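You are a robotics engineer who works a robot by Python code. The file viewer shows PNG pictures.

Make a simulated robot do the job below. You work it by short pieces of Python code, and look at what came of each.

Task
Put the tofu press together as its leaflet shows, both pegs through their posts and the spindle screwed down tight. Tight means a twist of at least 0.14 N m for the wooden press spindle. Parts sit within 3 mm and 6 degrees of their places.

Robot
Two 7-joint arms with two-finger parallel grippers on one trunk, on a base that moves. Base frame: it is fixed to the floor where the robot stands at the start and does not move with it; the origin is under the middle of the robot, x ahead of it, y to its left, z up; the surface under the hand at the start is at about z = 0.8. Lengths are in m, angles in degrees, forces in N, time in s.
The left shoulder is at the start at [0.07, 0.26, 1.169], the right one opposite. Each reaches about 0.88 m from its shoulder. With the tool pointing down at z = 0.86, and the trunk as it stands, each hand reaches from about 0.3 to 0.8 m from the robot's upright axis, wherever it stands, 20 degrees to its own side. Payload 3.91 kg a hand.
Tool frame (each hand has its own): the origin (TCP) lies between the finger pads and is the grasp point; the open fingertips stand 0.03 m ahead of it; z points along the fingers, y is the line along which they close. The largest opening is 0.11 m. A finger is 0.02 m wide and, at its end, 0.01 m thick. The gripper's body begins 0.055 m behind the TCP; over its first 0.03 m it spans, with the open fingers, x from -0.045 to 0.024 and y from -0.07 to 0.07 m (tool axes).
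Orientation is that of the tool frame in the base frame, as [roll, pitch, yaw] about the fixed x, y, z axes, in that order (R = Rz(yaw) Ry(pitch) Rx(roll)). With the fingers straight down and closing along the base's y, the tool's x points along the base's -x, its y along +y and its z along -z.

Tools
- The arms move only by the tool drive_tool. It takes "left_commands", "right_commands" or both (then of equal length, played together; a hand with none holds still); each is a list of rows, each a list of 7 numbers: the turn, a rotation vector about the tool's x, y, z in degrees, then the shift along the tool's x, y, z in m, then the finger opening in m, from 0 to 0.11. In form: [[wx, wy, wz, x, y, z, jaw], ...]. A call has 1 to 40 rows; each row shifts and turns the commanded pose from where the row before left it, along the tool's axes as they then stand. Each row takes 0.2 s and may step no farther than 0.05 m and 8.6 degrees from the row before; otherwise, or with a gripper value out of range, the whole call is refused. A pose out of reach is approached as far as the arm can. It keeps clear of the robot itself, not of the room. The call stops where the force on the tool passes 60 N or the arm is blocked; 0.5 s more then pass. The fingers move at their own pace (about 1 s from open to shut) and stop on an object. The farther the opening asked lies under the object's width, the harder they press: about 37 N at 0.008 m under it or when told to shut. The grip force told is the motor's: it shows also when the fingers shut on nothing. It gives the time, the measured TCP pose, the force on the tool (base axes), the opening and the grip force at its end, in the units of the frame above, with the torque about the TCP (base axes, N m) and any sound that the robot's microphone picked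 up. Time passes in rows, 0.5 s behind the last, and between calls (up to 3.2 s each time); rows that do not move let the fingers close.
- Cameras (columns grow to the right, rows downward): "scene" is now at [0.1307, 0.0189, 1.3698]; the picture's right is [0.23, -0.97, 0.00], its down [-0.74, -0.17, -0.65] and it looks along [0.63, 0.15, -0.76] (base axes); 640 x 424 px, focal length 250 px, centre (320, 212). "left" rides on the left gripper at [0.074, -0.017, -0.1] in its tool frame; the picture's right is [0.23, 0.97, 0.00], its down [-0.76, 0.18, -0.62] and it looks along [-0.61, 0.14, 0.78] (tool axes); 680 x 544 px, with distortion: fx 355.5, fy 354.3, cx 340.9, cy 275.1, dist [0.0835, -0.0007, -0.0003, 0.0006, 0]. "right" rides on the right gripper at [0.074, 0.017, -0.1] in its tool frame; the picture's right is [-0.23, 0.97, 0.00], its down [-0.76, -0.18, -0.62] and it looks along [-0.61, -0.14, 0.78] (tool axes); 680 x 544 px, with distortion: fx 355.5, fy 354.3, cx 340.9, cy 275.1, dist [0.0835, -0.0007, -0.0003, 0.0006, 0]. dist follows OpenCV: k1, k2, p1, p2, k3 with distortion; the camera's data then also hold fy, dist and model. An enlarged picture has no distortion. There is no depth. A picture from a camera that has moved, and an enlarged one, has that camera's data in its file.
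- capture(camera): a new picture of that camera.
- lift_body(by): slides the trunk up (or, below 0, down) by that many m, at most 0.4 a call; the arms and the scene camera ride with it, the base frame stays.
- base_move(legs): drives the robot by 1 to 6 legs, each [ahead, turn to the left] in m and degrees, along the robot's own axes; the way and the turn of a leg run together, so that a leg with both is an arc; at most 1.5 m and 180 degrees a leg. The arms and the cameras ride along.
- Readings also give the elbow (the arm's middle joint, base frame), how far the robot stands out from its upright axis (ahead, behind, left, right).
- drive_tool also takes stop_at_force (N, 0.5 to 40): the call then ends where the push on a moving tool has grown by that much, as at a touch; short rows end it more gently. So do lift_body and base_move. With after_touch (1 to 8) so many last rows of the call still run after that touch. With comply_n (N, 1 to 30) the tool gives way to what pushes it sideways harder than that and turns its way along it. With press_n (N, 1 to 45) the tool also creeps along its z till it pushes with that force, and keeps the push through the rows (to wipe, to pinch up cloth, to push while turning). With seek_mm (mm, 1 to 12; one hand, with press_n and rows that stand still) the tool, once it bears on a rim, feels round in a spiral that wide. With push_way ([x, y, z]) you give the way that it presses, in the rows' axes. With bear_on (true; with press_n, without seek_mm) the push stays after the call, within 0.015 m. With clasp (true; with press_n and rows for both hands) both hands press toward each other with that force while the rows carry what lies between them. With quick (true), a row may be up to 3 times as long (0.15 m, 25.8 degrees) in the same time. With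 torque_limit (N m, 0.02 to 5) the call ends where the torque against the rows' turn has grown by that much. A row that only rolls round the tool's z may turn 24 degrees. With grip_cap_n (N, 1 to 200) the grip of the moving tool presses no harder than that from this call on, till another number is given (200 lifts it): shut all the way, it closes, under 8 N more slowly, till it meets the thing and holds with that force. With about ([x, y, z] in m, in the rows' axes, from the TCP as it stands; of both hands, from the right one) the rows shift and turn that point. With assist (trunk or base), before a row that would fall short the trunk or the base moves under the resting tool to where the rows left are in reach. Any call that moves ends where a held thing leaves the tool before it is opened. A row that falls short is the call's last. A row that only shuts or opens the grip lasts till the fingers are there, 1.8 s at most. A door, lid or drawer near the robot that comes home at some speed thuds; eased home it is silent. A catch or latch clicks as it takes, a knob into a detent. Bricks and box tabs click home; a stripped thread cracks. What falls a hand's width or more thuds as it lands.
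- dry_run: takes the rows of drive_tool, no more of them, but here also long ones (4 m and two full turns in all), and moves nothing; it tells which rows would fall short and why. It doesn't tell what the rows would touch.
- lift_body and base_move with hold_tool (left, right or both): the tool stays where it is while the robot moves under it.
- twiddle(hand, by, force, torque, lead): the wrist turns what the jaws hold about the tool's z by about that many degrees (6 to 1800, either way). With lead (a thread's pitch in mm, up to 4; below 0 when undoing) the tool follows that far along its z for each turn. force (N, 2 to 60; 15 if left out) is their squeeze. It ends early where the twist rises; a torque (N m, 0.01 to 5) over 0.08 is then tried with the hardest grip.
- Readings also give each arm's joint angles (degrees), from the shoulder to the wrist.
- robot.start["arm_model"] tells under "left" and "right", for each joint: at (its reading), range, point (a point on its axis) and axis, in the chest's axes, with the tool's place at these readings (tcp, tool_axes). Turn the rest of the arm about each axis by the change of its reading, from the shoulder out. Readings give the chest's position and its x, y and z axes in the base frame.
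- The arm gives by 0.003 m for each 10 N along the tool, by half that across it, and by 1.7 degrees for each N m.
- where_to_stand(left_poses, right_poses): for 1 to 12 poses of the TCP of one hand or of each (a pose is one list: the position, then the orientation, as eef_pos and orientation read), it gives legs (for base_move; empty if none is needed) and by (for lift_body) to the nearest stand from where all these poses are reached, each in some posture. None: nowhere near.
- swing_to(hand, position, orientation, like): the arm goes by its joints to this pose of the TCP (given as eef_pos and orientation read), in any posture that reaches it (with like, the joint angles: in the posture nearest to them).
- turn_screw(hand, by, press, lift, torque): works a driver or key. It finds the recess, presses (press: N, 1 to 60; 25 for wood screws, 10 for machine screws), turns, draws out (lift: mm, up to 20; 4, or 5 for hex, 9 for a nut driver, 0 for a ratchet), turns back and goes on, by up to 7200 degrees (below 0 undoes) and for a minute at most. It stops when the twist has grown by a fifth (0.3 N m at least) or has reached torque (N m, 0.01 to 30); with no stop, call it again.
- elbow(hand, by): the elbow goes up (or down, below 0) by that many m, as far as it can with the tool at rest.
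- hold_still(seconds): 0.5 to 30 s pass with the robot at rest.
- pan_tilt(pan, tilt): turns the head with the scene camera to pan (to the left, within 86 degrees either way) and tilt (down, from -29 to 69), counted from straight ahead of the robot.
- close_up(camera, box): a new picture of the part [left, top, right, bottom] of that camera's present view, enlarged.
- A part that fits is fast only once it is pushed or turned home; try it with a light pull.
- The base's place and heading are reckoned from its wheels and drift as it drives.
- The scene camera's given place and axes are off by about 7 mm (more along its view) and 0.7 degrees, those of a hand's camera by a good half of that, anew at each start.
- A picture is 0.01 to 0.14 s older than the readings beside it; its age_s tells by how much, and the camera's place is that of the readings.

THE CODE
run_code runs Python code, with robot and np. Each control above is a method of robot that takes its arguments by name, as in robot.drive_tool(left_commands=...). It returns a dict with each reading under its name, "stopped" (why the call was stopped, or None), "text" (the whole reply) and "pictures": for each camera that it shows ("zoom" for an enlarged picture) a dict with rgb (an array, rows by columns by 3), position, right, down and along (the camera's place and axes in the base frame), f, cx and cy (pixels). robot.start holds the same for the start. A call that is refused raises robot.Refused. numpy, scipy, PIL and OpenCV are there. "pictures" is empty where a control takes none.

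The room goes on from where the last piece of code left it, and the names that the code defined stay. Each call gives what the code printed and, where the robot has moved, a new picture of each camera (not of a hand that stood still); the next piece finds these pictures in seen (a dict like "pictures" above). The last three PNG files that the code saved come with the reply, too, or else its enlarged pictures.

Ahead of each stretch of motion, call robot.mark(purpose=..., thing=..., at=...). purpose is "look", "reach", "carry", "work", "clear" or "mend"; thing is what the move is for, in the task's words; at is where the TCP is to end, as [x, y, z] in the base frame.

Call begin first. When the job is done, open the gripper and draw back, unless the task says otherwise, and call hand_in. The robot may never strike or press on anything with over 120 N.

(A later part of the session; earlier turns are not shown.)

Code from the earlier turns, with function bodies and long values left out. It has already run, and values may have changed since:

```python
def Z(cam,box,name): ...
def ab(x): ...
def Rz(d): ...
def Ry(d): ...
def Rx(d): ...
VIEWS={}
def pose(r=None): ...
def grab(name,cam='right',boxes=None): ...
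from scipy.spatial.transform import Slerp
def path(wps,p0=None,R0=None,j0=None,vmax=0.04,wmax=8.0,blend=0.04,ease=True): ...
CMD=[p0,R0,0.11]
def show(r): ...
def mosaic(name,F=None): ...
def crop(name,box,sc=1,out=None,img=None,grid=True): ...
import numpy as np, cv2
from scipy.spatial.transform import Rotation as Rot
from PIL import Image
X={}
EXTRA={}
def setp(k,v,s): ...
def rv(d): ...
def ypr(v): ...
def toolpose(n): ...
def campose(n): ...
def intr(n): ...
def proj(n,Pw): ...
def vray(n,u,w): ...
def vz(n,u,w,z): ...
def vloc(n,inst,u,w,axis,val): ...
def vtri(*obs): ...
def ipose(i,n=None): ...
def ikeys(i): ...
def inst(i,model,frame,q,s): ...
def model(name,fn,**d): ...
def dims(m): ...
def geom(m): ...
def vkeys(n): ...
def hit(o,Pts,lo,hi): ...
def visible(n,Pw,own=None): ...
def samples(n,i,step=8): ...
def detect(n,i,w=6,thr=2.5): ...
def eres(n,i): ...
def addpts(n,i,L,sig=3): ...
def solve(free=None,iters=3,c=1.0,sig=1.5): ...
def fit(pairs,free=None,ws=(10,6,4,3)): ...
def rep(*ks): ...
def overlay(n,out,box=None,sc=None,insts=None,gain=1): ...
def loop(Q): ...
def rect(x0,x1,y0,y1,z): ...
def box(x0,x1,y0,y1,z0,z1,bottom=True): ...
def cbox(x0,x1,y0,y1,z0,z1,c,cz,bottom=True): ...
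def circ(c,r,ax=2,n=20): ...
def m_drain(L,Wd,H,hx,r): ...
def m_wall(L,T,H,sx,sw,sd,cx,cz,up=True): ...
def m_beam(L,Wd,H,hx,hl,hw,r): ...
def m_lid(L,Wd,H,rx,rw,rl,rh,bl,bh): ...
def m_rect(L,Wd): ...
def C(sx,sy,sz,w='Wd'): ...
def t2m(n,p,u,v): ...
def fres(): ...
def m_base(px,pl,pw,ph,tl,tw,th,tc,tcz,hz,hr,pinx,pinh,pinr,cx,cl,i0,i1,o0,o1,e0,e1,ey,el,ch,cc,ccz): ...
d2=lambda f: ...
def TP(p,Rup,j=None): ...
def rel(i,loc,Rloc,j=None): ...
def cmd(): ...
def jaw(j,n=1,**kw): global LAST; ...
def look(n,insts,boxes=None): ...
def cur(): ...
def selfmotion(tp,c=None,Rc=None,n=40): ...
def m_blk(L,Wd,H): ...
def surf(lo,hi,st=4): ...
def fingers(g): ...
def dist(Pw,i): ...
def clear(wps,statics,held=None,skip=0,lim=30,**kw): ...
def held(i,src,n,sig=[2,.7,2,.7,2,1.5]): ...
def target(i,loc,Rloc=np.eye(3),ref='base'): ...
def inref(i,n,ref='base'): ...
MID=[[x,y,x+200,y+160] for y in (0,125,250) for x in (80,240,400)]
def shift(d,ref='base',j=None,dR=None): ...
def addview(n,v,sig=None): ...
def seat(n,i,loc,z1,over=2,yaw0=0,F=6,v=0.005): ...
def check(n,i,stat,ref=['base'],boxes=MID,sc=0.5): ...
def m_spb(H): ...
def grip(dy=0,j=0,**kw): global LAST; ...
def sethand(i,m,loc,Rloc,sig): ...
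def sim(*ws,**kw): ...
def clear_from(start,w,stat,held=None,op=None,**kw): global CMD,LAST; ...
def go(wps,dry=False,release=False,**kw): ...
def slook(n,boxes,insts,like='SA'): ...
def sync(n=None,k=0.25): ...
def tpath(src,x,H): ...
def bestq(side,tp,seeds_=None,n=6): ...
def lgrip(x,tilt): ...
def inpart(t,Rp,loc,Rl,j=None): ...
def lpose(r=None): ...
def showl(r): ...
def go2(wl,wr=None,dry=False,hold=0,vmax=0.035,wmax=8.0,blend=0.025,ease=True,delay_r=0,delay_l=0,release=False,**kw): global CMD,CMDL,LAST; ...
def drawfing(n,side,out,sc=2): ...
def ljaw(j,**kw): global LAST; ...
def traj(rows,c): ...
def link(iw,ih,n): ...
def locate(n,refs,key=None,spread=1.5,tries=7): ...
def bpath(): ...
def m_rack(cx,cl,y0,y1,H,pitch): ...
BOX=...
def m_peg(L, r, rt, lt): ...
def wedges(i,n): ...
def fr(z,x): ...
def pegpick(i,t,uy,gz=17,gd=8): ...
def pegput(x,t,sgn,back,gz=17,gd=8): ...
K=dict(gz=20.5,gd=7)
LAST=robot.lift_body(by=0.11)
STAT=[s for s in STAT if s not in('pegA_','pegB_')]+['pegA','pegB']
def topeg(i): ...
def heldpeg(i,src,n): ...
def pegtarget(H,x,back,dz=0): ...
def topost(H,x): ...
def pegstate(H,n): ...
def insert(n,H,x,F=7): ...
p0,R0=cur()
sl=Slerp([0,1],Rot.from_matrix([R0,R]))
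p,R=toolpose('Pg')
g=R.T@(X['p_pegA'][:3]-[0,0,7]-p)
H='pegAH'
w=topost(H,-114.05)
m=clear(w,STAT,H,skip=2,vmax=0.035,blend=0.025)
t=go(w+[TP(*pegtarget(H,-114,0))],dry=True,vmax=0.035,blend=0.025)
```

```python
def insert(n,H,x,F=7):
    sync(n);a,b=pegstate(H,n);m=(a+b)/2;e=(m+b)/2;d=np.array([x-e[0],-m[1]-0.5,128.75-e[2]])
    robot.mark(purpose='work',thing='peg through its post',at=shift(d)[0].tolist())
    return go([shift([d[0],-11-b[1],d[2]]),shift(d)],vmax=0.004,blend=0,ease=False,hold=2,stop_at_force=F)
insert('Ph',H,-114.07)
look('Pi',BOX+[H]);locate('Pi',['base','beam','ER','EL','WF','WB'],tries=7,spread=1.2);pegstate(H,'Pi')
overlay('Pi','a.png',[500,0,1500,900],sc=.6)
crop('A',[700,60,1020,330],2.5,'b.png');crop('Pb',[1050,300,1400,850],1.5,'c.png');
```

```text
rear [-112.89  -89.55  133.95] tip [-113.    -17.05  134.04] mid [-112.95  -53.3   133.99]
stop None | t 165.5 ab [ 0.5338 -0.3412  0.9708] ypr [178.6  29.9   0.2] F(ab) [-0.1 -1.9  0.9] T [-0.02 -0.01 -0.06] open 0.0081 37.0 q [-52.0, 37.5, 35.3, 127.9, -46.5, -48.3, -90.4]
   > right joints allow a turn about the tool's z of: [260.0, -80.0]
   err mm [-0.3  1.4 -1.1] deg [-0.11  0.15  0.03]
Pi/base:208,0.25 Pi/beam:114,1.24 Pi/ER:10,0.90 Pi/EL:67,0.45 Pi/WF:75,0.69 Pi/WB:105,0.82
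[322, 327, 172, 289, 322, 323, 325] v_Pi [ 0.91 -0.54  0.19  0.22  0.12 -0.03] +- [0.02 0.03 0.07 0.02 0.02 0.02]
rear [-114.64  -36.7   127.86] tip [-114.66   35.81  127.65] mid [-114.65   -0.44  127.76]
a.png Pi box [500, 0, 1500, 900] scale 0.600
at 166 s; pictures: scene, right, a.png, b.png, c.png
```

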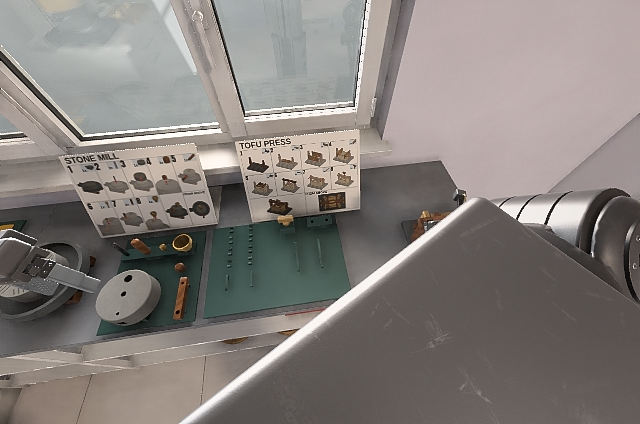

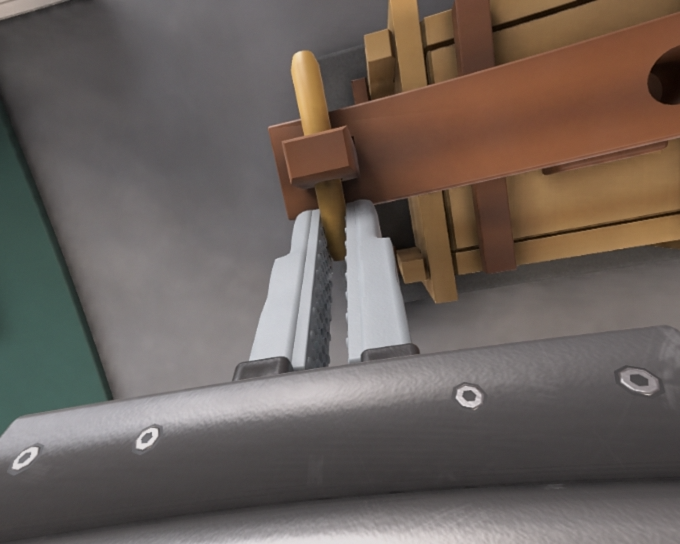

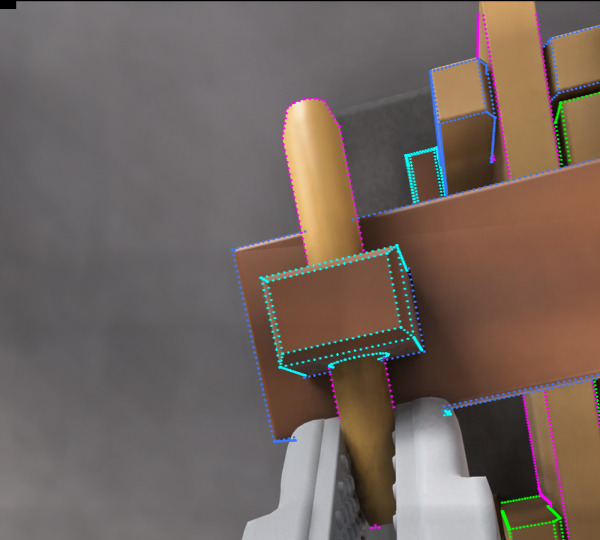

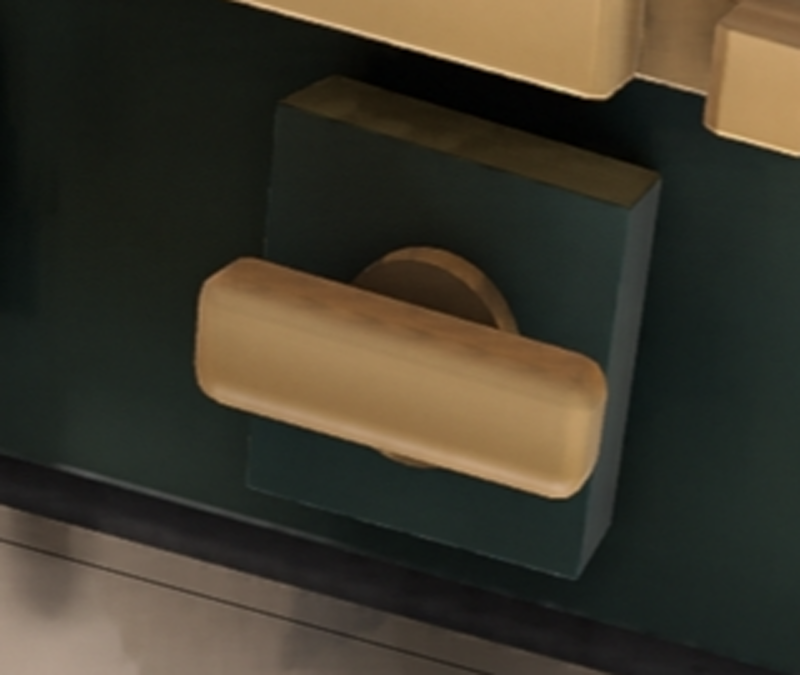

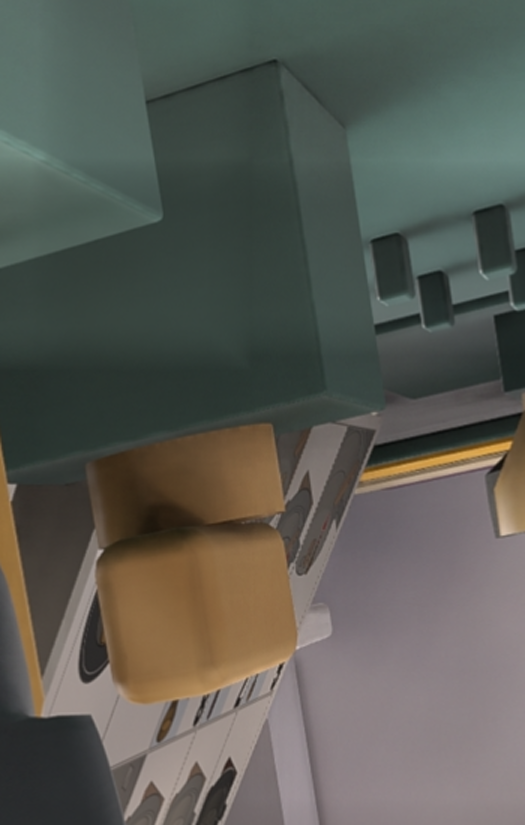

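```python
model('shold',m_blk,L=(50,5),Wd=(50,5),H=(36,4));inst('shold','shold','world',[694,98,809,-89.4,0,0],[8,8,.4,1,.02,.02])
a_=lambda u,v:(700+u/2.5,60+v/2.5);b_=lambda u,v:(1050+u/1.5,300+v/1.5)
addpts('A','shold',[(C(1,-1,1),*a_(279,103)),(C(-1,-1,1),*a_(631,208)),(C(-1,1,1),*a_(577,580)),(C(1,1,1),*a_(247,485)),(C(-1,-1,0),*a_(662,173))],1.5)
addpts('Pb','shold',[(C(1,-1,0),*b_(277,60)),(C(1,-1,1),*b_(326,393)),(C(-1,-1,0),*b_(346,127)),(C(-1,-1,1),*b_(383,411))],1.5)
solve(['p_shold','d_shold'],5);del EXTRA[('pts','A','shold')],EXTRA[('pts','Pb','shold')]
sp=[]
for n in ['A','Pa','Pb','Pf','SN']:
    VIEWS[n]['inst']=[i for i in VIEWS[n]['inst'] if i!='sp_']+['shold'];sp.append((n,'shold'))
fit(sp,['p_shold','d_shold'],ws=(4,3));rep('p_shold','d_shold')
for nm,uv,x in [('collar bottom',(272,423),0),('collar top',(284,511),0),('collar other',(88,462),0),('handle top near',(165,702),26),('handle bottom near',(160,533),26)]: print(nm,vloc('Pb','shold',*b_(*uv),0,x).round(1))
for uv in [(197,385),(565,497),(607,400),(205,285)]: print(vloc('A','shold',*a_(*uv),2,68).round(1))
Z('scene',[333,150,363,175],'a');
```

```text
A/shold:99,0.26 Pa/shold:103,0.26 Pb/shold:101,0.26 Pf/shold:138,0.25 SN/shold:52,0.29
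p_shold [698.71  98.25 808.92 -89.58   0.     0.  ] +- [0.05 0.09 0.07 0.07 0.02 0.02]
d_shold L=50.13 Wd=49.77 H=39.93
collar bottom [  0.  -13.2  40. ]
collar top [  0.  -13.1  52.1]
collar other [ 0.  13.  39.4]
handle top near [26.   0.8 74. ]
handle bottom near [26.  -2.1 52.3]
[26.7  7.1 68. ]
[-24.8   7.8  68. ]
[-28.6  -5.7  68. ]
[26.6 -5.3 68. ]
at 166 s; pictures: a.png
```

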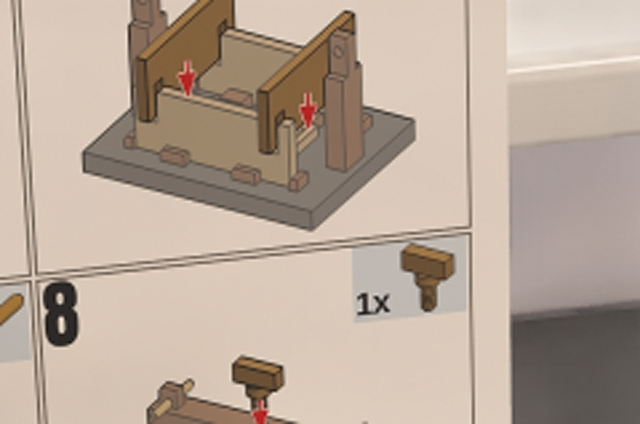

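```python
def m_spin(hl,hw,h0,h1,rc,sl,rs):   # origin under the collar
    E,B=box(-hl/2,hl/2,-hw/2,hw/2,h0,h1);return E+circ((0,0,0),rc)+circ((0,0,h0),rc)+circ((0,0,-sl),rs),B+[[(-9,-9,0),(9,9,h0)],[(-12,-4,0),(12,4,h0)],[(-4,-12,0),(4,12,h0)],[(-5.6,-5.6,-sl),(5.6,5.6,0)]]
model('spin',m_spin,hl=(54,1),hw=(16,.5),h0=(12,.3),h1=(34,1),rc=(13,.1),sl=(35,3),rs=(8,.5))
inst('spin0','spin','world',[698.7,98.25,848.85,-89.5,0,0],[.5,.5,.3,2,.05,.05])
inst('pegL','peg','base',[-114.1,-36.7,128.5,0,0,90],[.3,1,.3,1,.01,1]);STAT+=['pegL','shold','spin0'];BOX.append('pegL');STAT.remove('sp_')
sync('Pi');CMD[2]=0.022
GS=np.array([0,0,43.5]);p0,R0=cur()
sethand('spH','spin',GS,np.eye(3),1)
w=[TP(p0+R0@[0,0,50],R0),TP([600,-120,1000],Rz(225)@Ry(15),34),rel('spin0',GS+[0,0,65],np.eye(3),36),rel('spin0',GS+[0,0,30],np.eye(3),36)]
def spath(): return [rel('spin0',GS+[0,0,70],np.eye(3)),TP([660,-250,1035],Rz(270)),TP(*target('spH',[-20,15,184])),TP(*target('spH',[0,0,170]))]
m=clear(w,STAT,skip=1,vmax=0.035,blend=0.03);t=go(w,dry=True,vmax=0.035,blend=0.03)
sim(w,[rel('spin0',GS,np.eye(3))],spath(),[TP(*target('spH',[0,0,125]))])
```

```text
clear(18 rows): fing-pegL 12.0 @1.3; fing-spin0 15.2 @18.0; fing-base 21.7 @1.3; fing-beam 26.9 @1.3
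18 every row is in reach
30 every row is in reach
at 166 s; pictures: scene
```

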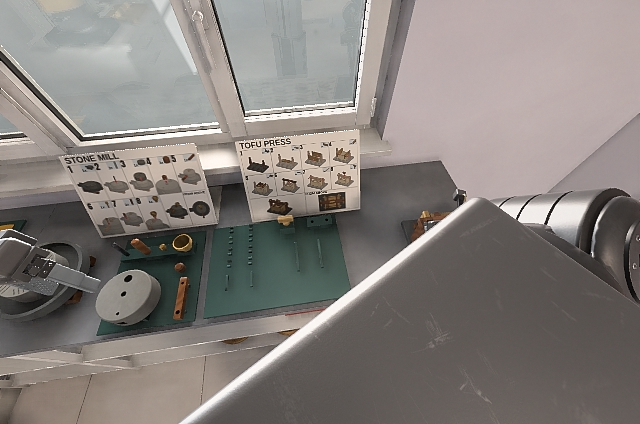

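```python
robot.mark(purpose='clear',thing='second peg',at=w[0][0].tolist())
jaw(22)
look('Pj',BOX,MID);X['v_Pj']=X['v_Pi'].copy();locate('Pj',['base','beam','EL','WF','WB'],tries=3,spread=1);fit([('Pj','pegL')],['p_pegL'],ws=(8,5,3));pegstate('pegL','Pj')
robot.mark(purpose='reach',thing='spindle',at=rel('spin0',GS,np.eye(3))[0].tolist())
go(w,vmax=0.035,blend=0.03,hold=1);print(ab(LAST['right_elbow']))
look('Sa',['spin0','shold','holder','mat','leaf'])
locate('Sa',['shold','holder'],tries=5)
overlay('Sa','a.png',[600,100,1600,1100])
```

```text
stop None | t 166.3 ab [ 0.5339 -0.3411  0.9707] ypr [178.6  29.9   0.2] F(ab) [-0.2 -0.5  0.5] T [-0.02  0.03 -0.01] open 0.0224 0.1 q [-52.0, 37.4, 35.3, 127.9, -46.4, -48.2, -90.5]
   > right joints allow a turn about the tool's z of: [260.0, -80.0]
Pj/base:211,0.25 Pj/beam:75,1.00 Pj/EL:38,0.48 Pj/WF:28,0.50 Pj/WB:108,0.89
[265, 271, 266] v_Pj [ 0.96 -0.6   0.13  0.22  0.14 -0.  ] +- [0.03 0.03 0.11 0.03 0.03 0.02]
Pj/pegL:90,0.13
rear [-114.43  -36.42  128.41] tip [-114.66   36.08  127.19] mid [-114.55   -0.17  127.8 ]
stop None | t 170.5 ab [0.6992 0.0999 0.9224] ypr [-89.3   0.   -0.1] F(ab) [ 0.  -0.2  0. ] T [0.02 0.01 0.01] open 0.0366 0.0 q [70.9, 20.5, -99.4, 62.6, -67.5, -8.4, -110.4]
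   > right joints allow a turn about the tool's z of: [300.0, -90.0]
   err mm [0.5 1.6 0. ] deg [-0.   0.1  0.2]
[ 0.6232 -0.1021  1.2819]
Sa/shold:107,0.28 Sa/holder:49,0.25
[84, 84, 83, 83, 83] v_Sa [-0.65 -0.25  0.02  0.01  0.    0.06] +- [0.11 0.14 0.17 0.07 0.07 0.04]
a.png Sa box [600, 100, 1600, 1100] scale 0.900
at 170 s; pictures: scene, right, a.png
```

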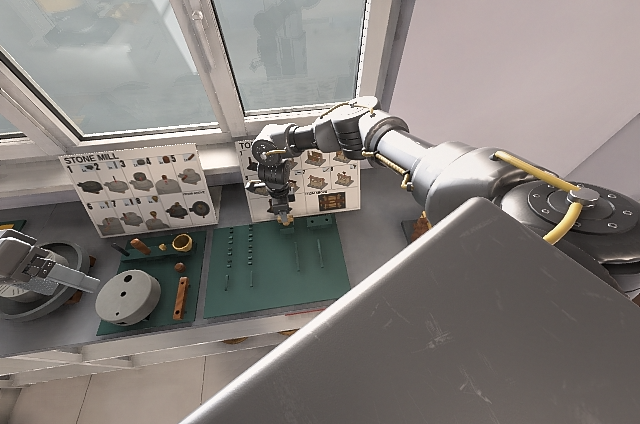

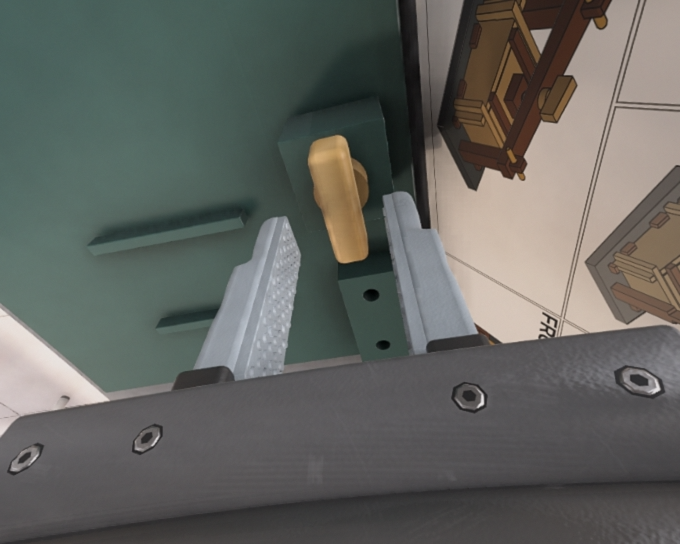

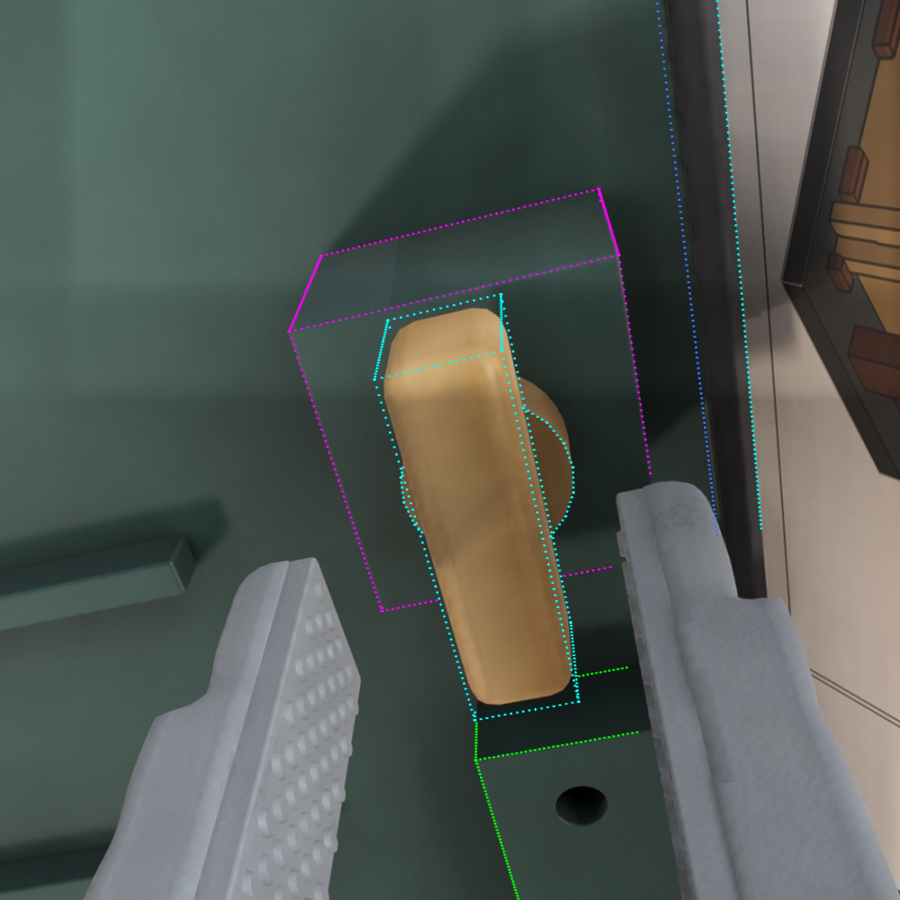

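```python
sync('Sa')
go([rel('spin0',GS,np.eye(3),28)],vmax=0.014,hold=1)
look('Sb',['spin0','shold','holder'],MID);locate('Sb',['shold','holder'],tries=3)
H='spH';held(H,'spin0','Sb',[.3,.3,.3,.5,.2,.3])
t,R=ipose('spin0');p,Rt=toolpose('Sb');g=Rt.T@(t+[0,0,23]-p);print(g)
sync('Sb')
assert abs(g[0])<2 and abs(g[1])<2
LAST=robot.drive_tool(right_commands=[[0,0,0,float(g[0])/1000*(abs(g[0])>.4),float(g[1])/1000*(abs(g[1])>.3),0,0.004],[0,0,0,0,0,0,0.004]]);show(LAST);CMD[2]=0.004
look('Sc',['spin0','shold','holder'],MID);locate('Sc',['shold','holder'],tries=3);held(H,'spin0','Sc',[.3,.3,.3,.5,.2,.3]);sync('Sc')
STAT.remove('spin0')
if LAST['right_finger_force']>30:
    robot.mark(purpose='carry',thing='spindle',at=TP(*target(H,[0,0,135]))[0].tolist())
    go([shift([0,0,62])],vmax=0.025)
    slook('Sd',[[255,180,362,251]],['shold','holder'],like=None)
    crop('Sd',[60,40,330,330],3,'a.png')
    look('Se',[H,'shold','holder'],MID);overlay('Se','b.png',[800,250,1400,1000],insts=[H])
```

```text
stop None | t 171.6 ab [0.6984 0.0987 0.8902] ypr [-89.3  -0.1  -0.1] F(ab) [-0.8 -0.4 -0.8] T [-0.02 -0.    0.01] open 0.0295 0.1 q [68.1, 18.5, -100.9, 56.9, -63.9, -7.7, -113.8]
   > right joints allow a turn about the tool's z of: [360.0, -80.0]
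   err mm [-0.3  0.4 -2.2] deg [-0.1  0.1  0.2]
Sb/shold:94,0.29 Sb/holder:14,0.17
[52, 52, 51] v_Sb [ 0.23 -0.17  0.44  0.01 -0.01  0.02] +- [0.08 0.12 0.21 0.07 0.07 0.05]
in hand before grip [ -0.28   0.12 -42.2   -0.18   0.04   0.15]
[ 0.2669  0.0658 19.1969]
stop None | t 172.6 ab [0.6988 0.098  0.8914] ypr [-89.3  -0.1  -0.1] F(ab) [ 0.8 -0.2 -0.5] T [ 0.03 -0.    0.  ] open 0.0149 36.6 q [68.2, 18.6, -100.9, 57.0, -64.0, -7.7, -113.7]
   > right joints allow a turn about the tool's z of: [360.0, -80.0]
Sc/shold:96,0.28 Sc/holder:12,0.25
[53, 53, 53] v_Sc [-0.21  0.28  0.32  0.02  0.    0.02] +- [0.08 0.12 0.2  0.07 0.07 0.05]
in hand before grip [ -0.14   0.07 -43.02  -0.19   0.06   0.1 ]
stop None | t 173.9 ab [0.699  0.098  0.9529] ypr [-89.4   0.   -0.2] F(ab) [-0.  -0.5 -0.3] T [ 0.   -0.02 -0.01] open 0.0149 37.0 q [73.6, 22.3, -98.1, 67.3, -71.0, -8.4, -107.6]
   > right joints allow a turn about the tool's z of: [290.0, -90.0]
   err mm [ 0.3 -0.2 -1. ] deg [0.02 0.15 0.02]
b.png Se box [800, 250, 1400, 1000] scale 1.200
at 174 s; pictures: scene, right, a.png, b.png
```

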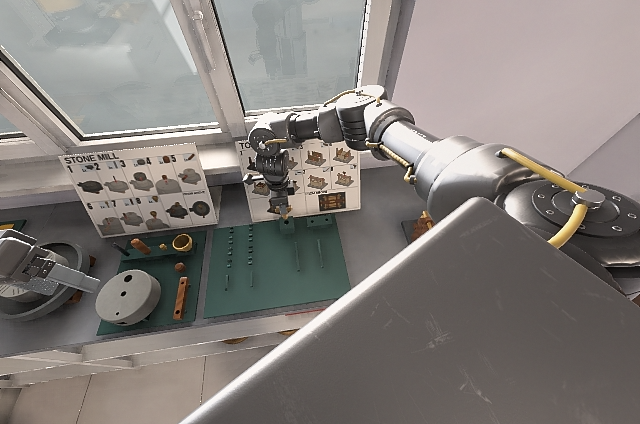

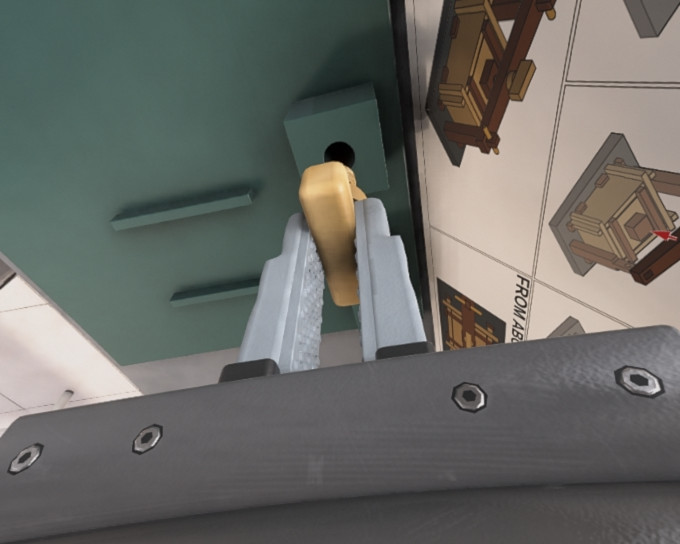

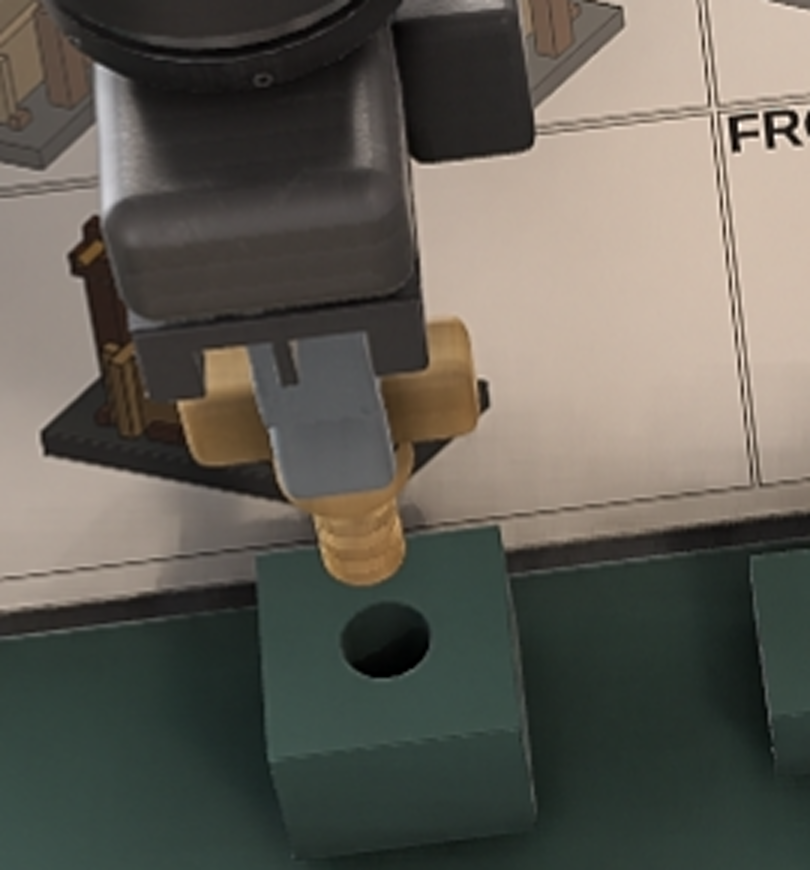

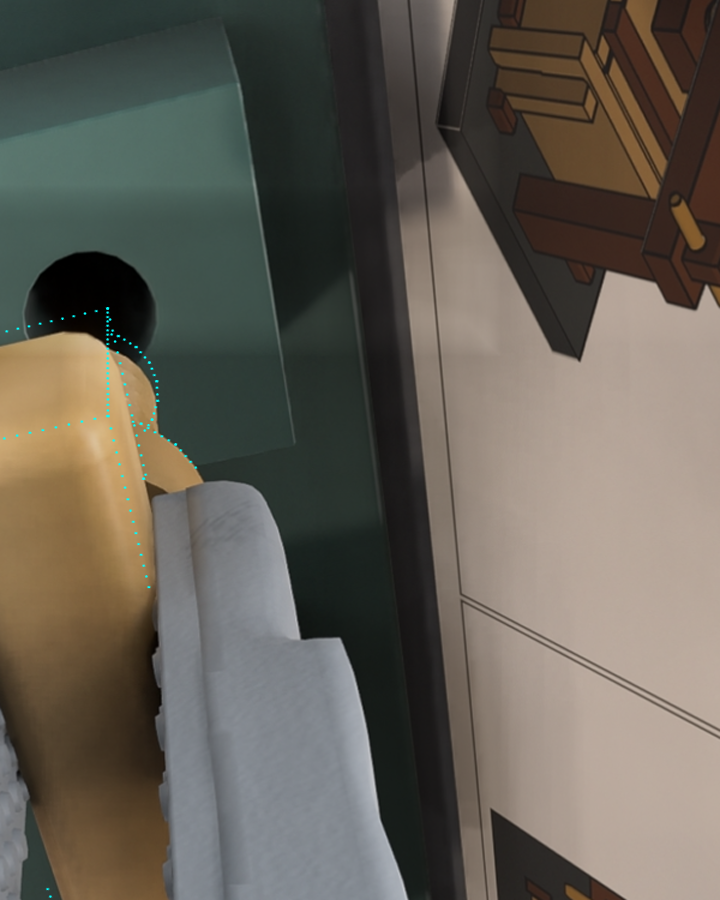

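```python
sync('Se')
w=[TP([685,30,1000],Rz(270)),TP([650,-250,1060],Rz(270)),TP(*target(H,[-25,20,192])),TP(*target(H,[0,0,170]))]
m=clear(w,STAT,H,vmax=0.035,blend=0.03);t=go(w,dry=True,vmax=0.035,blend=0.03)
if m>8 and 'every' in t:
    go(w,vmax=0.035,blend=0.03,hold=1);print(ab(LAST['right_elbow']))
    look('Sf',BOX+[H])
    locate('Sf',['base','beam','ER','EL','WF','WB'],tries=7,spread=1.2);print(inref(H,'Sf'))
    overlay('Sf','a.png',[0,0,2272,1391])
```

```text
clear(19 rows): held-beam 12.2 @19.0; held-pegL 26.5 @15.0; held-shold 29.5 @0.3
19 every row is in reach
stop None | t 178.3 ab [ 0.5681 -0.4586  1.0401] ypr [-91.6  -0.2  -0.1] F(ab) [-0.2 -0.7 -0.9] T [-0.    0.02  0.01] open 0.0149 37.0 q [80.7, 107.1, -106.6, 106.7, -64.8, -4.6, -151.8]
   > right joints allow a turn about the tool's z of: [320.0, -20.0]
   err mm [-1.7 -0.8  1. ] deg [-0.14  0.01 -0.06]
[ 0.3701 -0.5396  1.4092]
Sf/beam:34,0.80 Sf/ER:49,0.49 Sf/EL:28,0.38 Sf/WF:44,0.22 Sf/WB:66,0.81
[153, 155, 156, 156, 156, 155, 156] v_Sf [-0.3   0.04 -0.78 -0.01 -0.09  0.02] +- [0.12 0.15 0.11 0.06 0.04 0.03]
[  1.24  -1.95 170.59  -0.1   -0.1    0.14]
a.png Sf box [0, 0, 2272, 1391] scale 0.528
at 178 s; pictures: scene, right, a.png
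```

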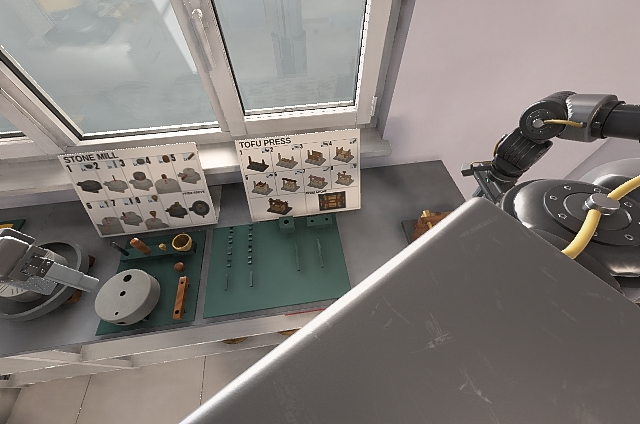

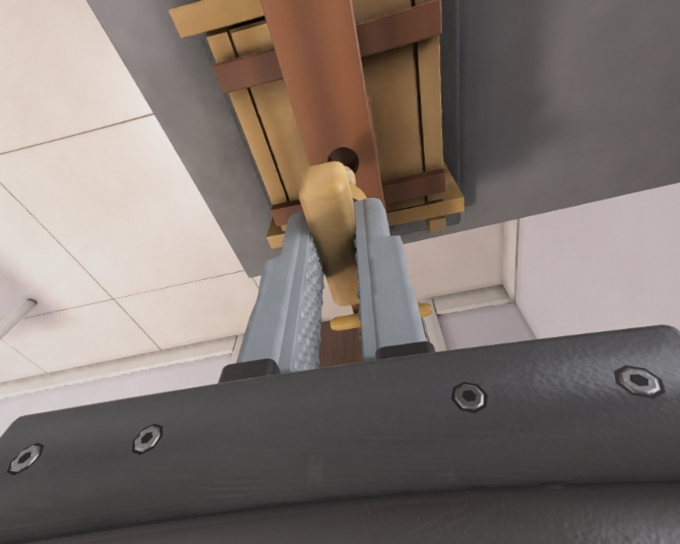

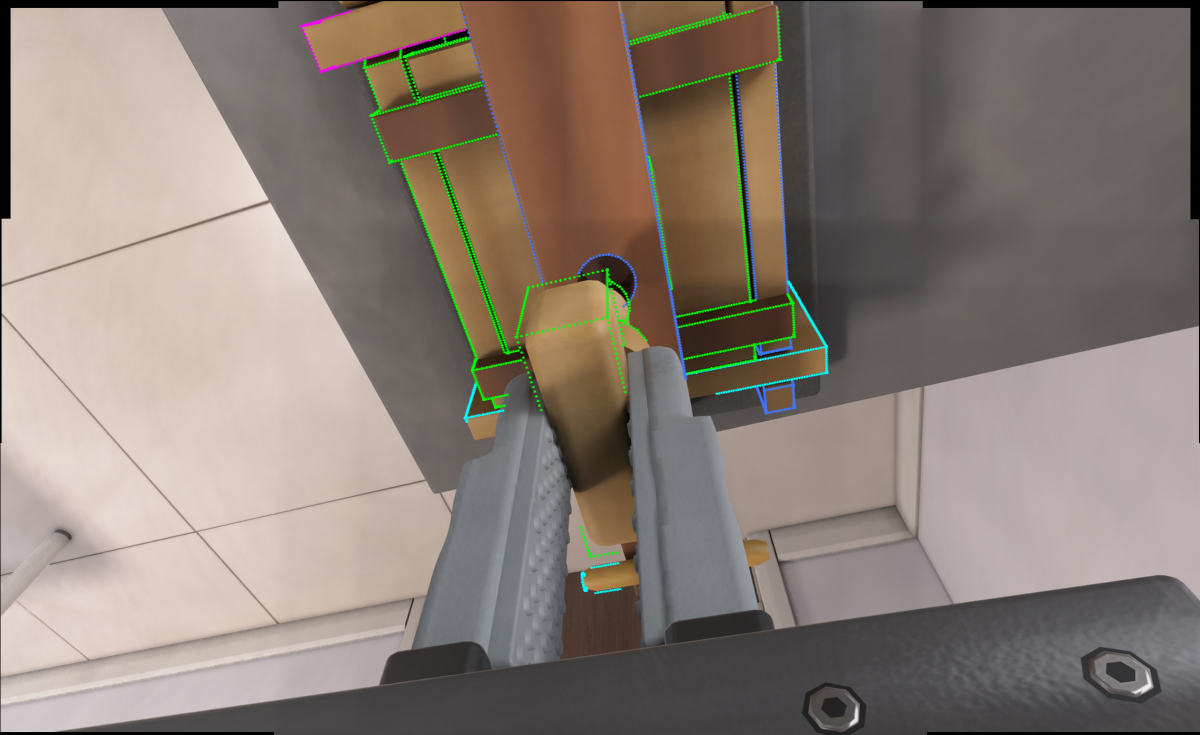

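```python
seat('Sf',H,[0,0,123],39,yaw0=0,F=5,over=1,v=0.004)
look('Sg',BOX+[H]);locate('Sg',['base','beam','ER','EL','WF','WB'],tries=7,spread=1.2);print(inref(H,'Sg'));overlay('Sg','a.png',sc=0.5)
```

```text
stop stopped in row 11 (right hand): the force on the tool changed by as much as was asked; the commanded pose now lies on the row's line, as far along as the tool got | t 181.0 ab [ 0.5704 -0.4564  1.0045] ypr [-91.8  -0.2  -0.1] F(ab) [-0.2 -0.2  0.2] T [-0.04 -0.01  0.04] open 0.0149 37.3 q [78.5, 103.5, -113.2, 103.7, -56.0, -5.3, -151.9]
   > right joints allow a turn about the tool's z of: [330.0, -20.0]
   > stopped in row 11 (right hand): the force on the tool changed by as much as was asked; the commanded pose now lies on the row's line, as far along as the tool got
   err mm [ 0.7  1.3 13.4] deg [-0.12  0.04 -0.34]
Sg/beam:23,0.27 Sg/ER:45,0.48 Sg/EL:34,0.59 Sg/WF:77,0.51 Sg/WB:68,0.87
[152, 144, 148, 150, 148, 150, 152] v_Sg [-0.26  0.04 -0.33  0.01 -0.03  0.1 ] +- [0.08 0.14 0.08 0.06 0.04 0.02]
[ -0.71   0.09 135.1   -0.13  -0.12   0.1 ]
a.png Sg box [440, 0, 1633, 1247] scale 0.500
at 183 s; pictures: scene, right, a.png
```

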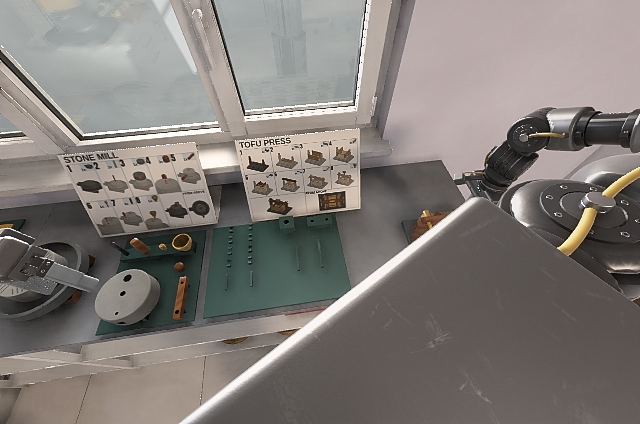

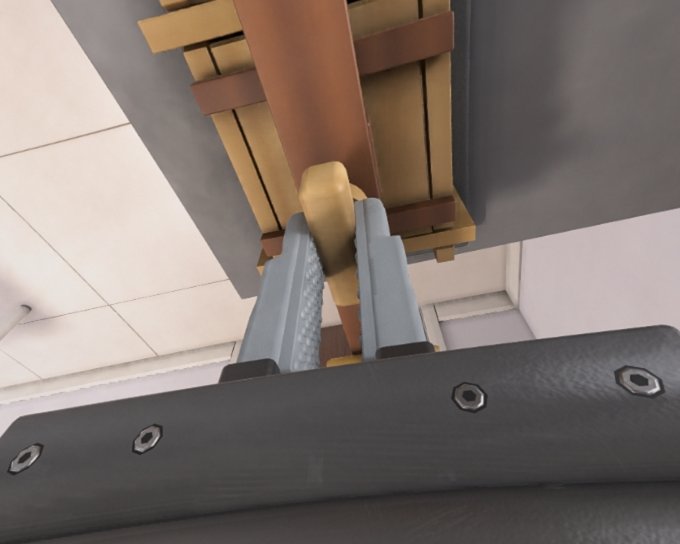

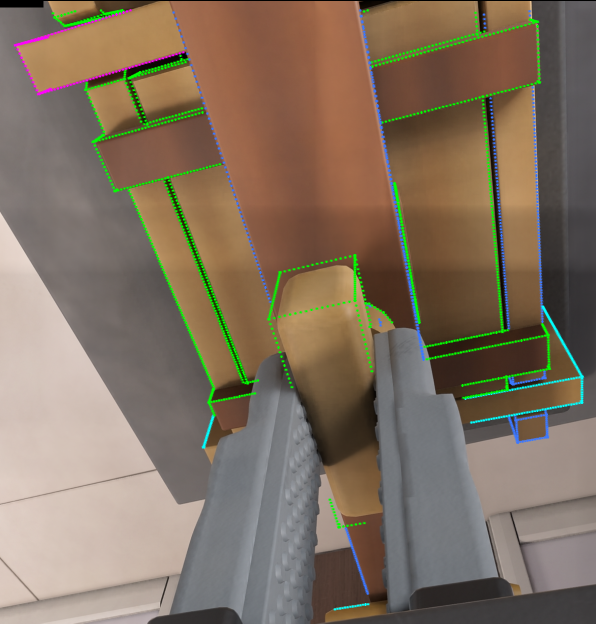

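```python
def turn(deg,step,lead=0,j=0.004,**kw):
    global LAST
    n=int(np.ceil(abs(deg)/step));rows=[[0,0,deg/n,0,0,lead/1000*deg/n/360,j]]*n+[[0,0,0,0,0,0,j]]*kw.pop('hold',0)
    LAST=robot.drive_tool(right_commands=rows,**kw);show(LAST);CMD[0],CMD[1]=pose();CMD[2]=j;return LAST
print(robot.dry_run(right_commands=[[0,0,15,0,0,0,0.004]]*21)['text'])
robot.mark(purpose='work',thing='spindle, screwed down',at=TP(*target(H,[0,0,123]))[0].tolist())
turn(312,13,lead=4,press_n=4,torque_limit=0.22,hold=2)
look('Sh',BOX+[H]);locate('Sh',['base','beam','ER','EL','WF','WB'],tries=7,spread=1.2);print(inref(H,'Sh'));overlay('Sh','a.png',sc=0.5)
```

```text
every row is in reach
stop None | t 188.2 ab [ 0.5713 -0.4582  0.9995] ypr [-43.9  -0.2   0. ] F(ab) [-0.7 -0.7  3.1] T [ 0.02 -0.02  0.06] open 0.0149 35.9 q [81.3, 103.5, -115.8, 103.2, -56.0, -5.6, 159.8]
   > right joints allow a turn about the tool's z of: [10.0, -330.0]
Sh/base:94,0.71 Sh/beam:40,0.51 Sh/ER:53,0.46 Sh/EL:38,0.58 Sh/WF:74,0.48 Sh/WB:78,1.14
[201, 116, 194, 187, 169, 215, 197] v_Sh [-0.83  1.24  0.55 -0.01  0.05  0.01] +- [0.07 0.13 0.07 0.06 0.03 0.02]
[ -0.7    0.44 131.29  47.62  -0.13   0.05]
a.png Sh box [488, 0, 1882, 1292] scale 0.500
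at 188 s; pictures: scene, right, a.png
```

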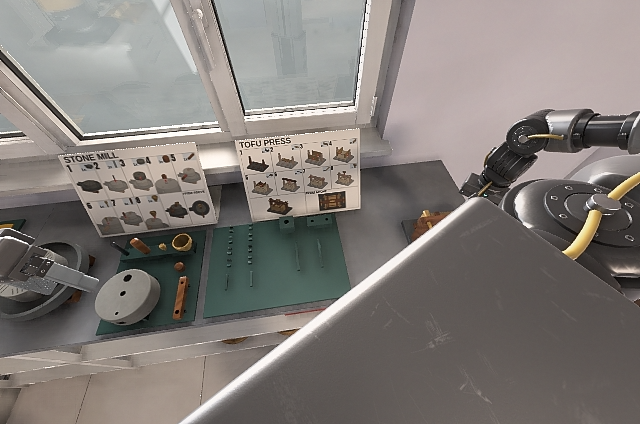

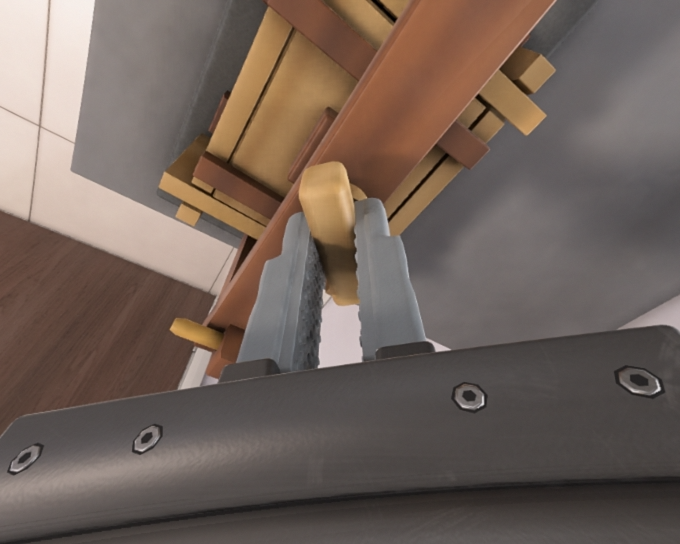

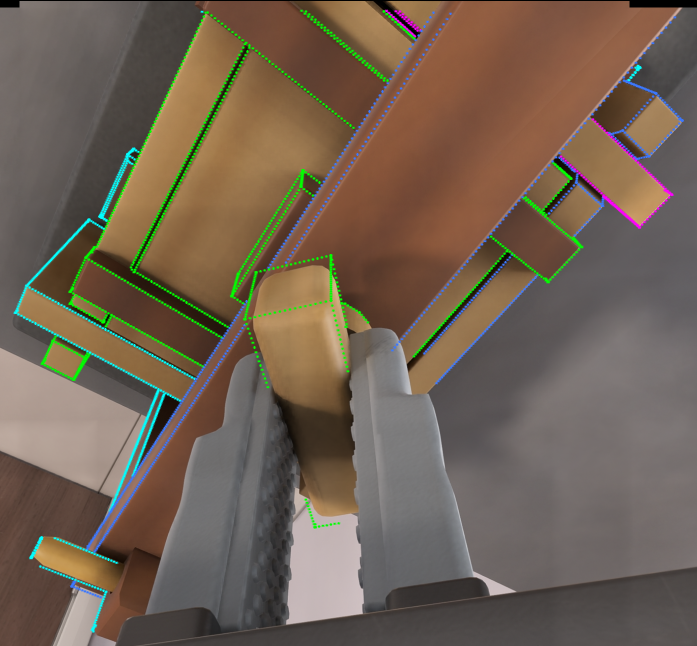

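```python
def regrip(n,j,back=270,**kw):
    global LAST
    e=inref(H,n);p,R=toolpose(n);d=R.T@ipose('base')[1]@np.array([-e[0],-e[1],0])/1000
    k=int(np.ceil(back/23));rows=[[0,0,0,0,0,0,0.070]]+[[0,0,-back/k,*([float(x) for x in d] if i==0 else [0,0,0]),0.070] for i in range(k)]+[[0,0,0,0,0,0,0.070]]*(1 if j<0.02 else 2)+[[0,0,0,0,0,0,j]]
    LAST=robot.drive_tool(right_commands=rows,**kw);show(LAST);CMD[0],CMD[1]=pose();CMD[2]=j
regrip('Sh',0.044)
assert LAST['stopped'] is None and 0.049<LAST['right_opening']<0.057
turn(270,13,lead=4.5,j=0.044,press_n=3,torque_limit=0.22,hold=2)
look('Si',BOX+[H]);locate('Si',['base','beam','ER','EL','WF','WB'],tries=7,spread=1.2);print(inref(H,'Si'));overlay('Si','a.png',sc=0.5)
```

```text
stop None | t 192.9 ab [ 0.5695 -0.4573  0.9996] ypr [-133.6   -0.3    0. ] F(ab) [0.6 0.4 0.4] T [-0.04 -0.    0.  ] open 0.0528 33.9 q [59.4, 101.8, -101.4, 103.8, -48.4, -3.2, -108.0]
   > right joints allow a turn about the tool's z of: [280.0, -60.0]
stop None | t 197.7 ab [ 0.5701 -0.4576  0.9969] ypr [-43.8  -0.3   0. ] F(ab) [ 1.2 -1.7  1.9] T [ 0.03 -0.03  0.01] open 0.0528 34.3 q [63.3, 101.8, -104.8, 103.5, -48.8, -3.9, 161.8]
   > right joints allow a turn about the tool's z of: [10.0, -330.0]
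Si/base:44,0.50 Si/beam:13,0.79 Si/ER:57,0.47 Si/EL:38,0.75 Si/WF:73,0.56 Si/WB:74,1.61
[167, 156, 175, 177, 173, 182, 177] v_Si [ 0.05 -0.38 -1.16 -0.03  0.09  0.01] +- [0.09 0.13 0.08 0.06 0.04 0.02]
[  0.85   0.32 126.61  47.68  -0.19   0.01]
a.png Si box [481, 0, 1908, 1269] scale 0.500
at 198 s; pictures: scene, right, a.png
```

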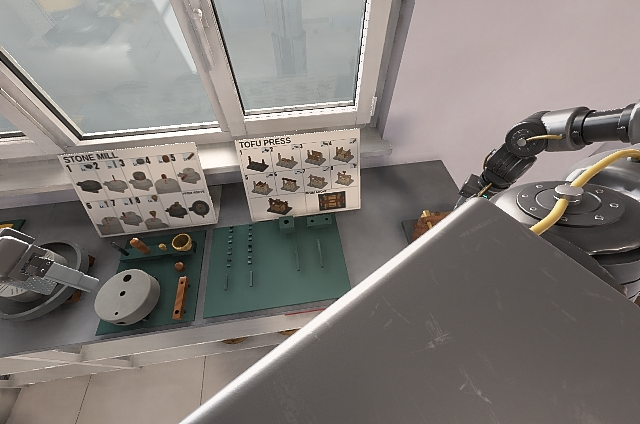

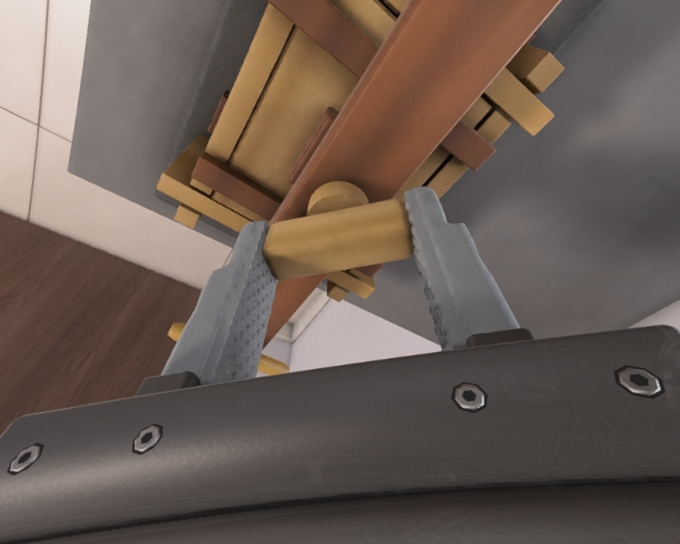

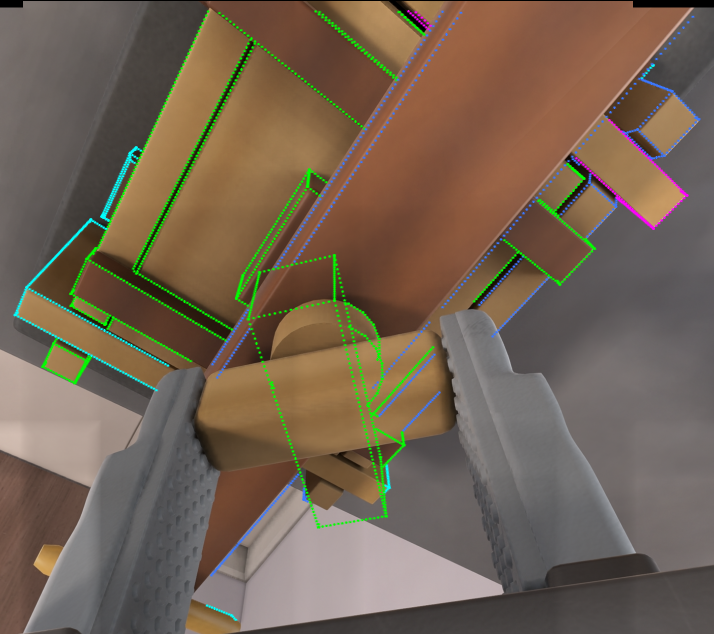

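```python
X['v_Sd']=X['v_SV'].copy();locate('Sd',['shold','holder'],tries=5,spread=3);locate('Se',['shold'],tries=1)
t,R=ipose(H,'Se');im=crop('Sd',[140,170,230,250],9).copy()
for z,c in [(0,(255,0,0)),(-30,(0,255,0)),(-35,(0,255,255))]:
    Q=np.array(circ((0,0,z),13 if z==0 else 8,n=40))[:,0]@R.T+t
    for u in (proj('Sd',Q)-[140,170]+.5)*9: cv2.circle(im,(int(u[0]),int(u[1])),1,c,-1)
Image.fromarray(im).save('b.png')
setp('p_beam',[0,0,103,0,0,0],[.4,.4,.5,.2,.2,.5])
fit([('Si','beam')],['p_beam'],ws=(12,8,5,3));rep('p_beam')
X['p_'+H][3]+=90
overlay('Si','a.png',[700,200,1700,1000])
```

```text
Sd/shold:55,0.30 Sd/holder:70,0.23
[83, 82, 83, 83, 84] v_Sd [-2.37  2.62  6.12  0.26 -0.03 -0.08] +- [5.01 5.85 3.66 0.32 0.36 0.22]
Se/shold:110,0.25
[71] v_Se [ 0.51  0.45  0.36  0.04 -0.01 -0.02] +- [0.15 0.16 0.29 0.07 0.08 0.07]
Si/beam:13,1.29
p_beam [  0.     0.21 103.1    0.01  -0.22  -0.18] +- [0.02 0.03 0.04 0.01 0.04 0.09]
a.png Si box [700, 200, 1700, 1000] scale 1.125
at 198 s; pictures: b.png, a.png
```

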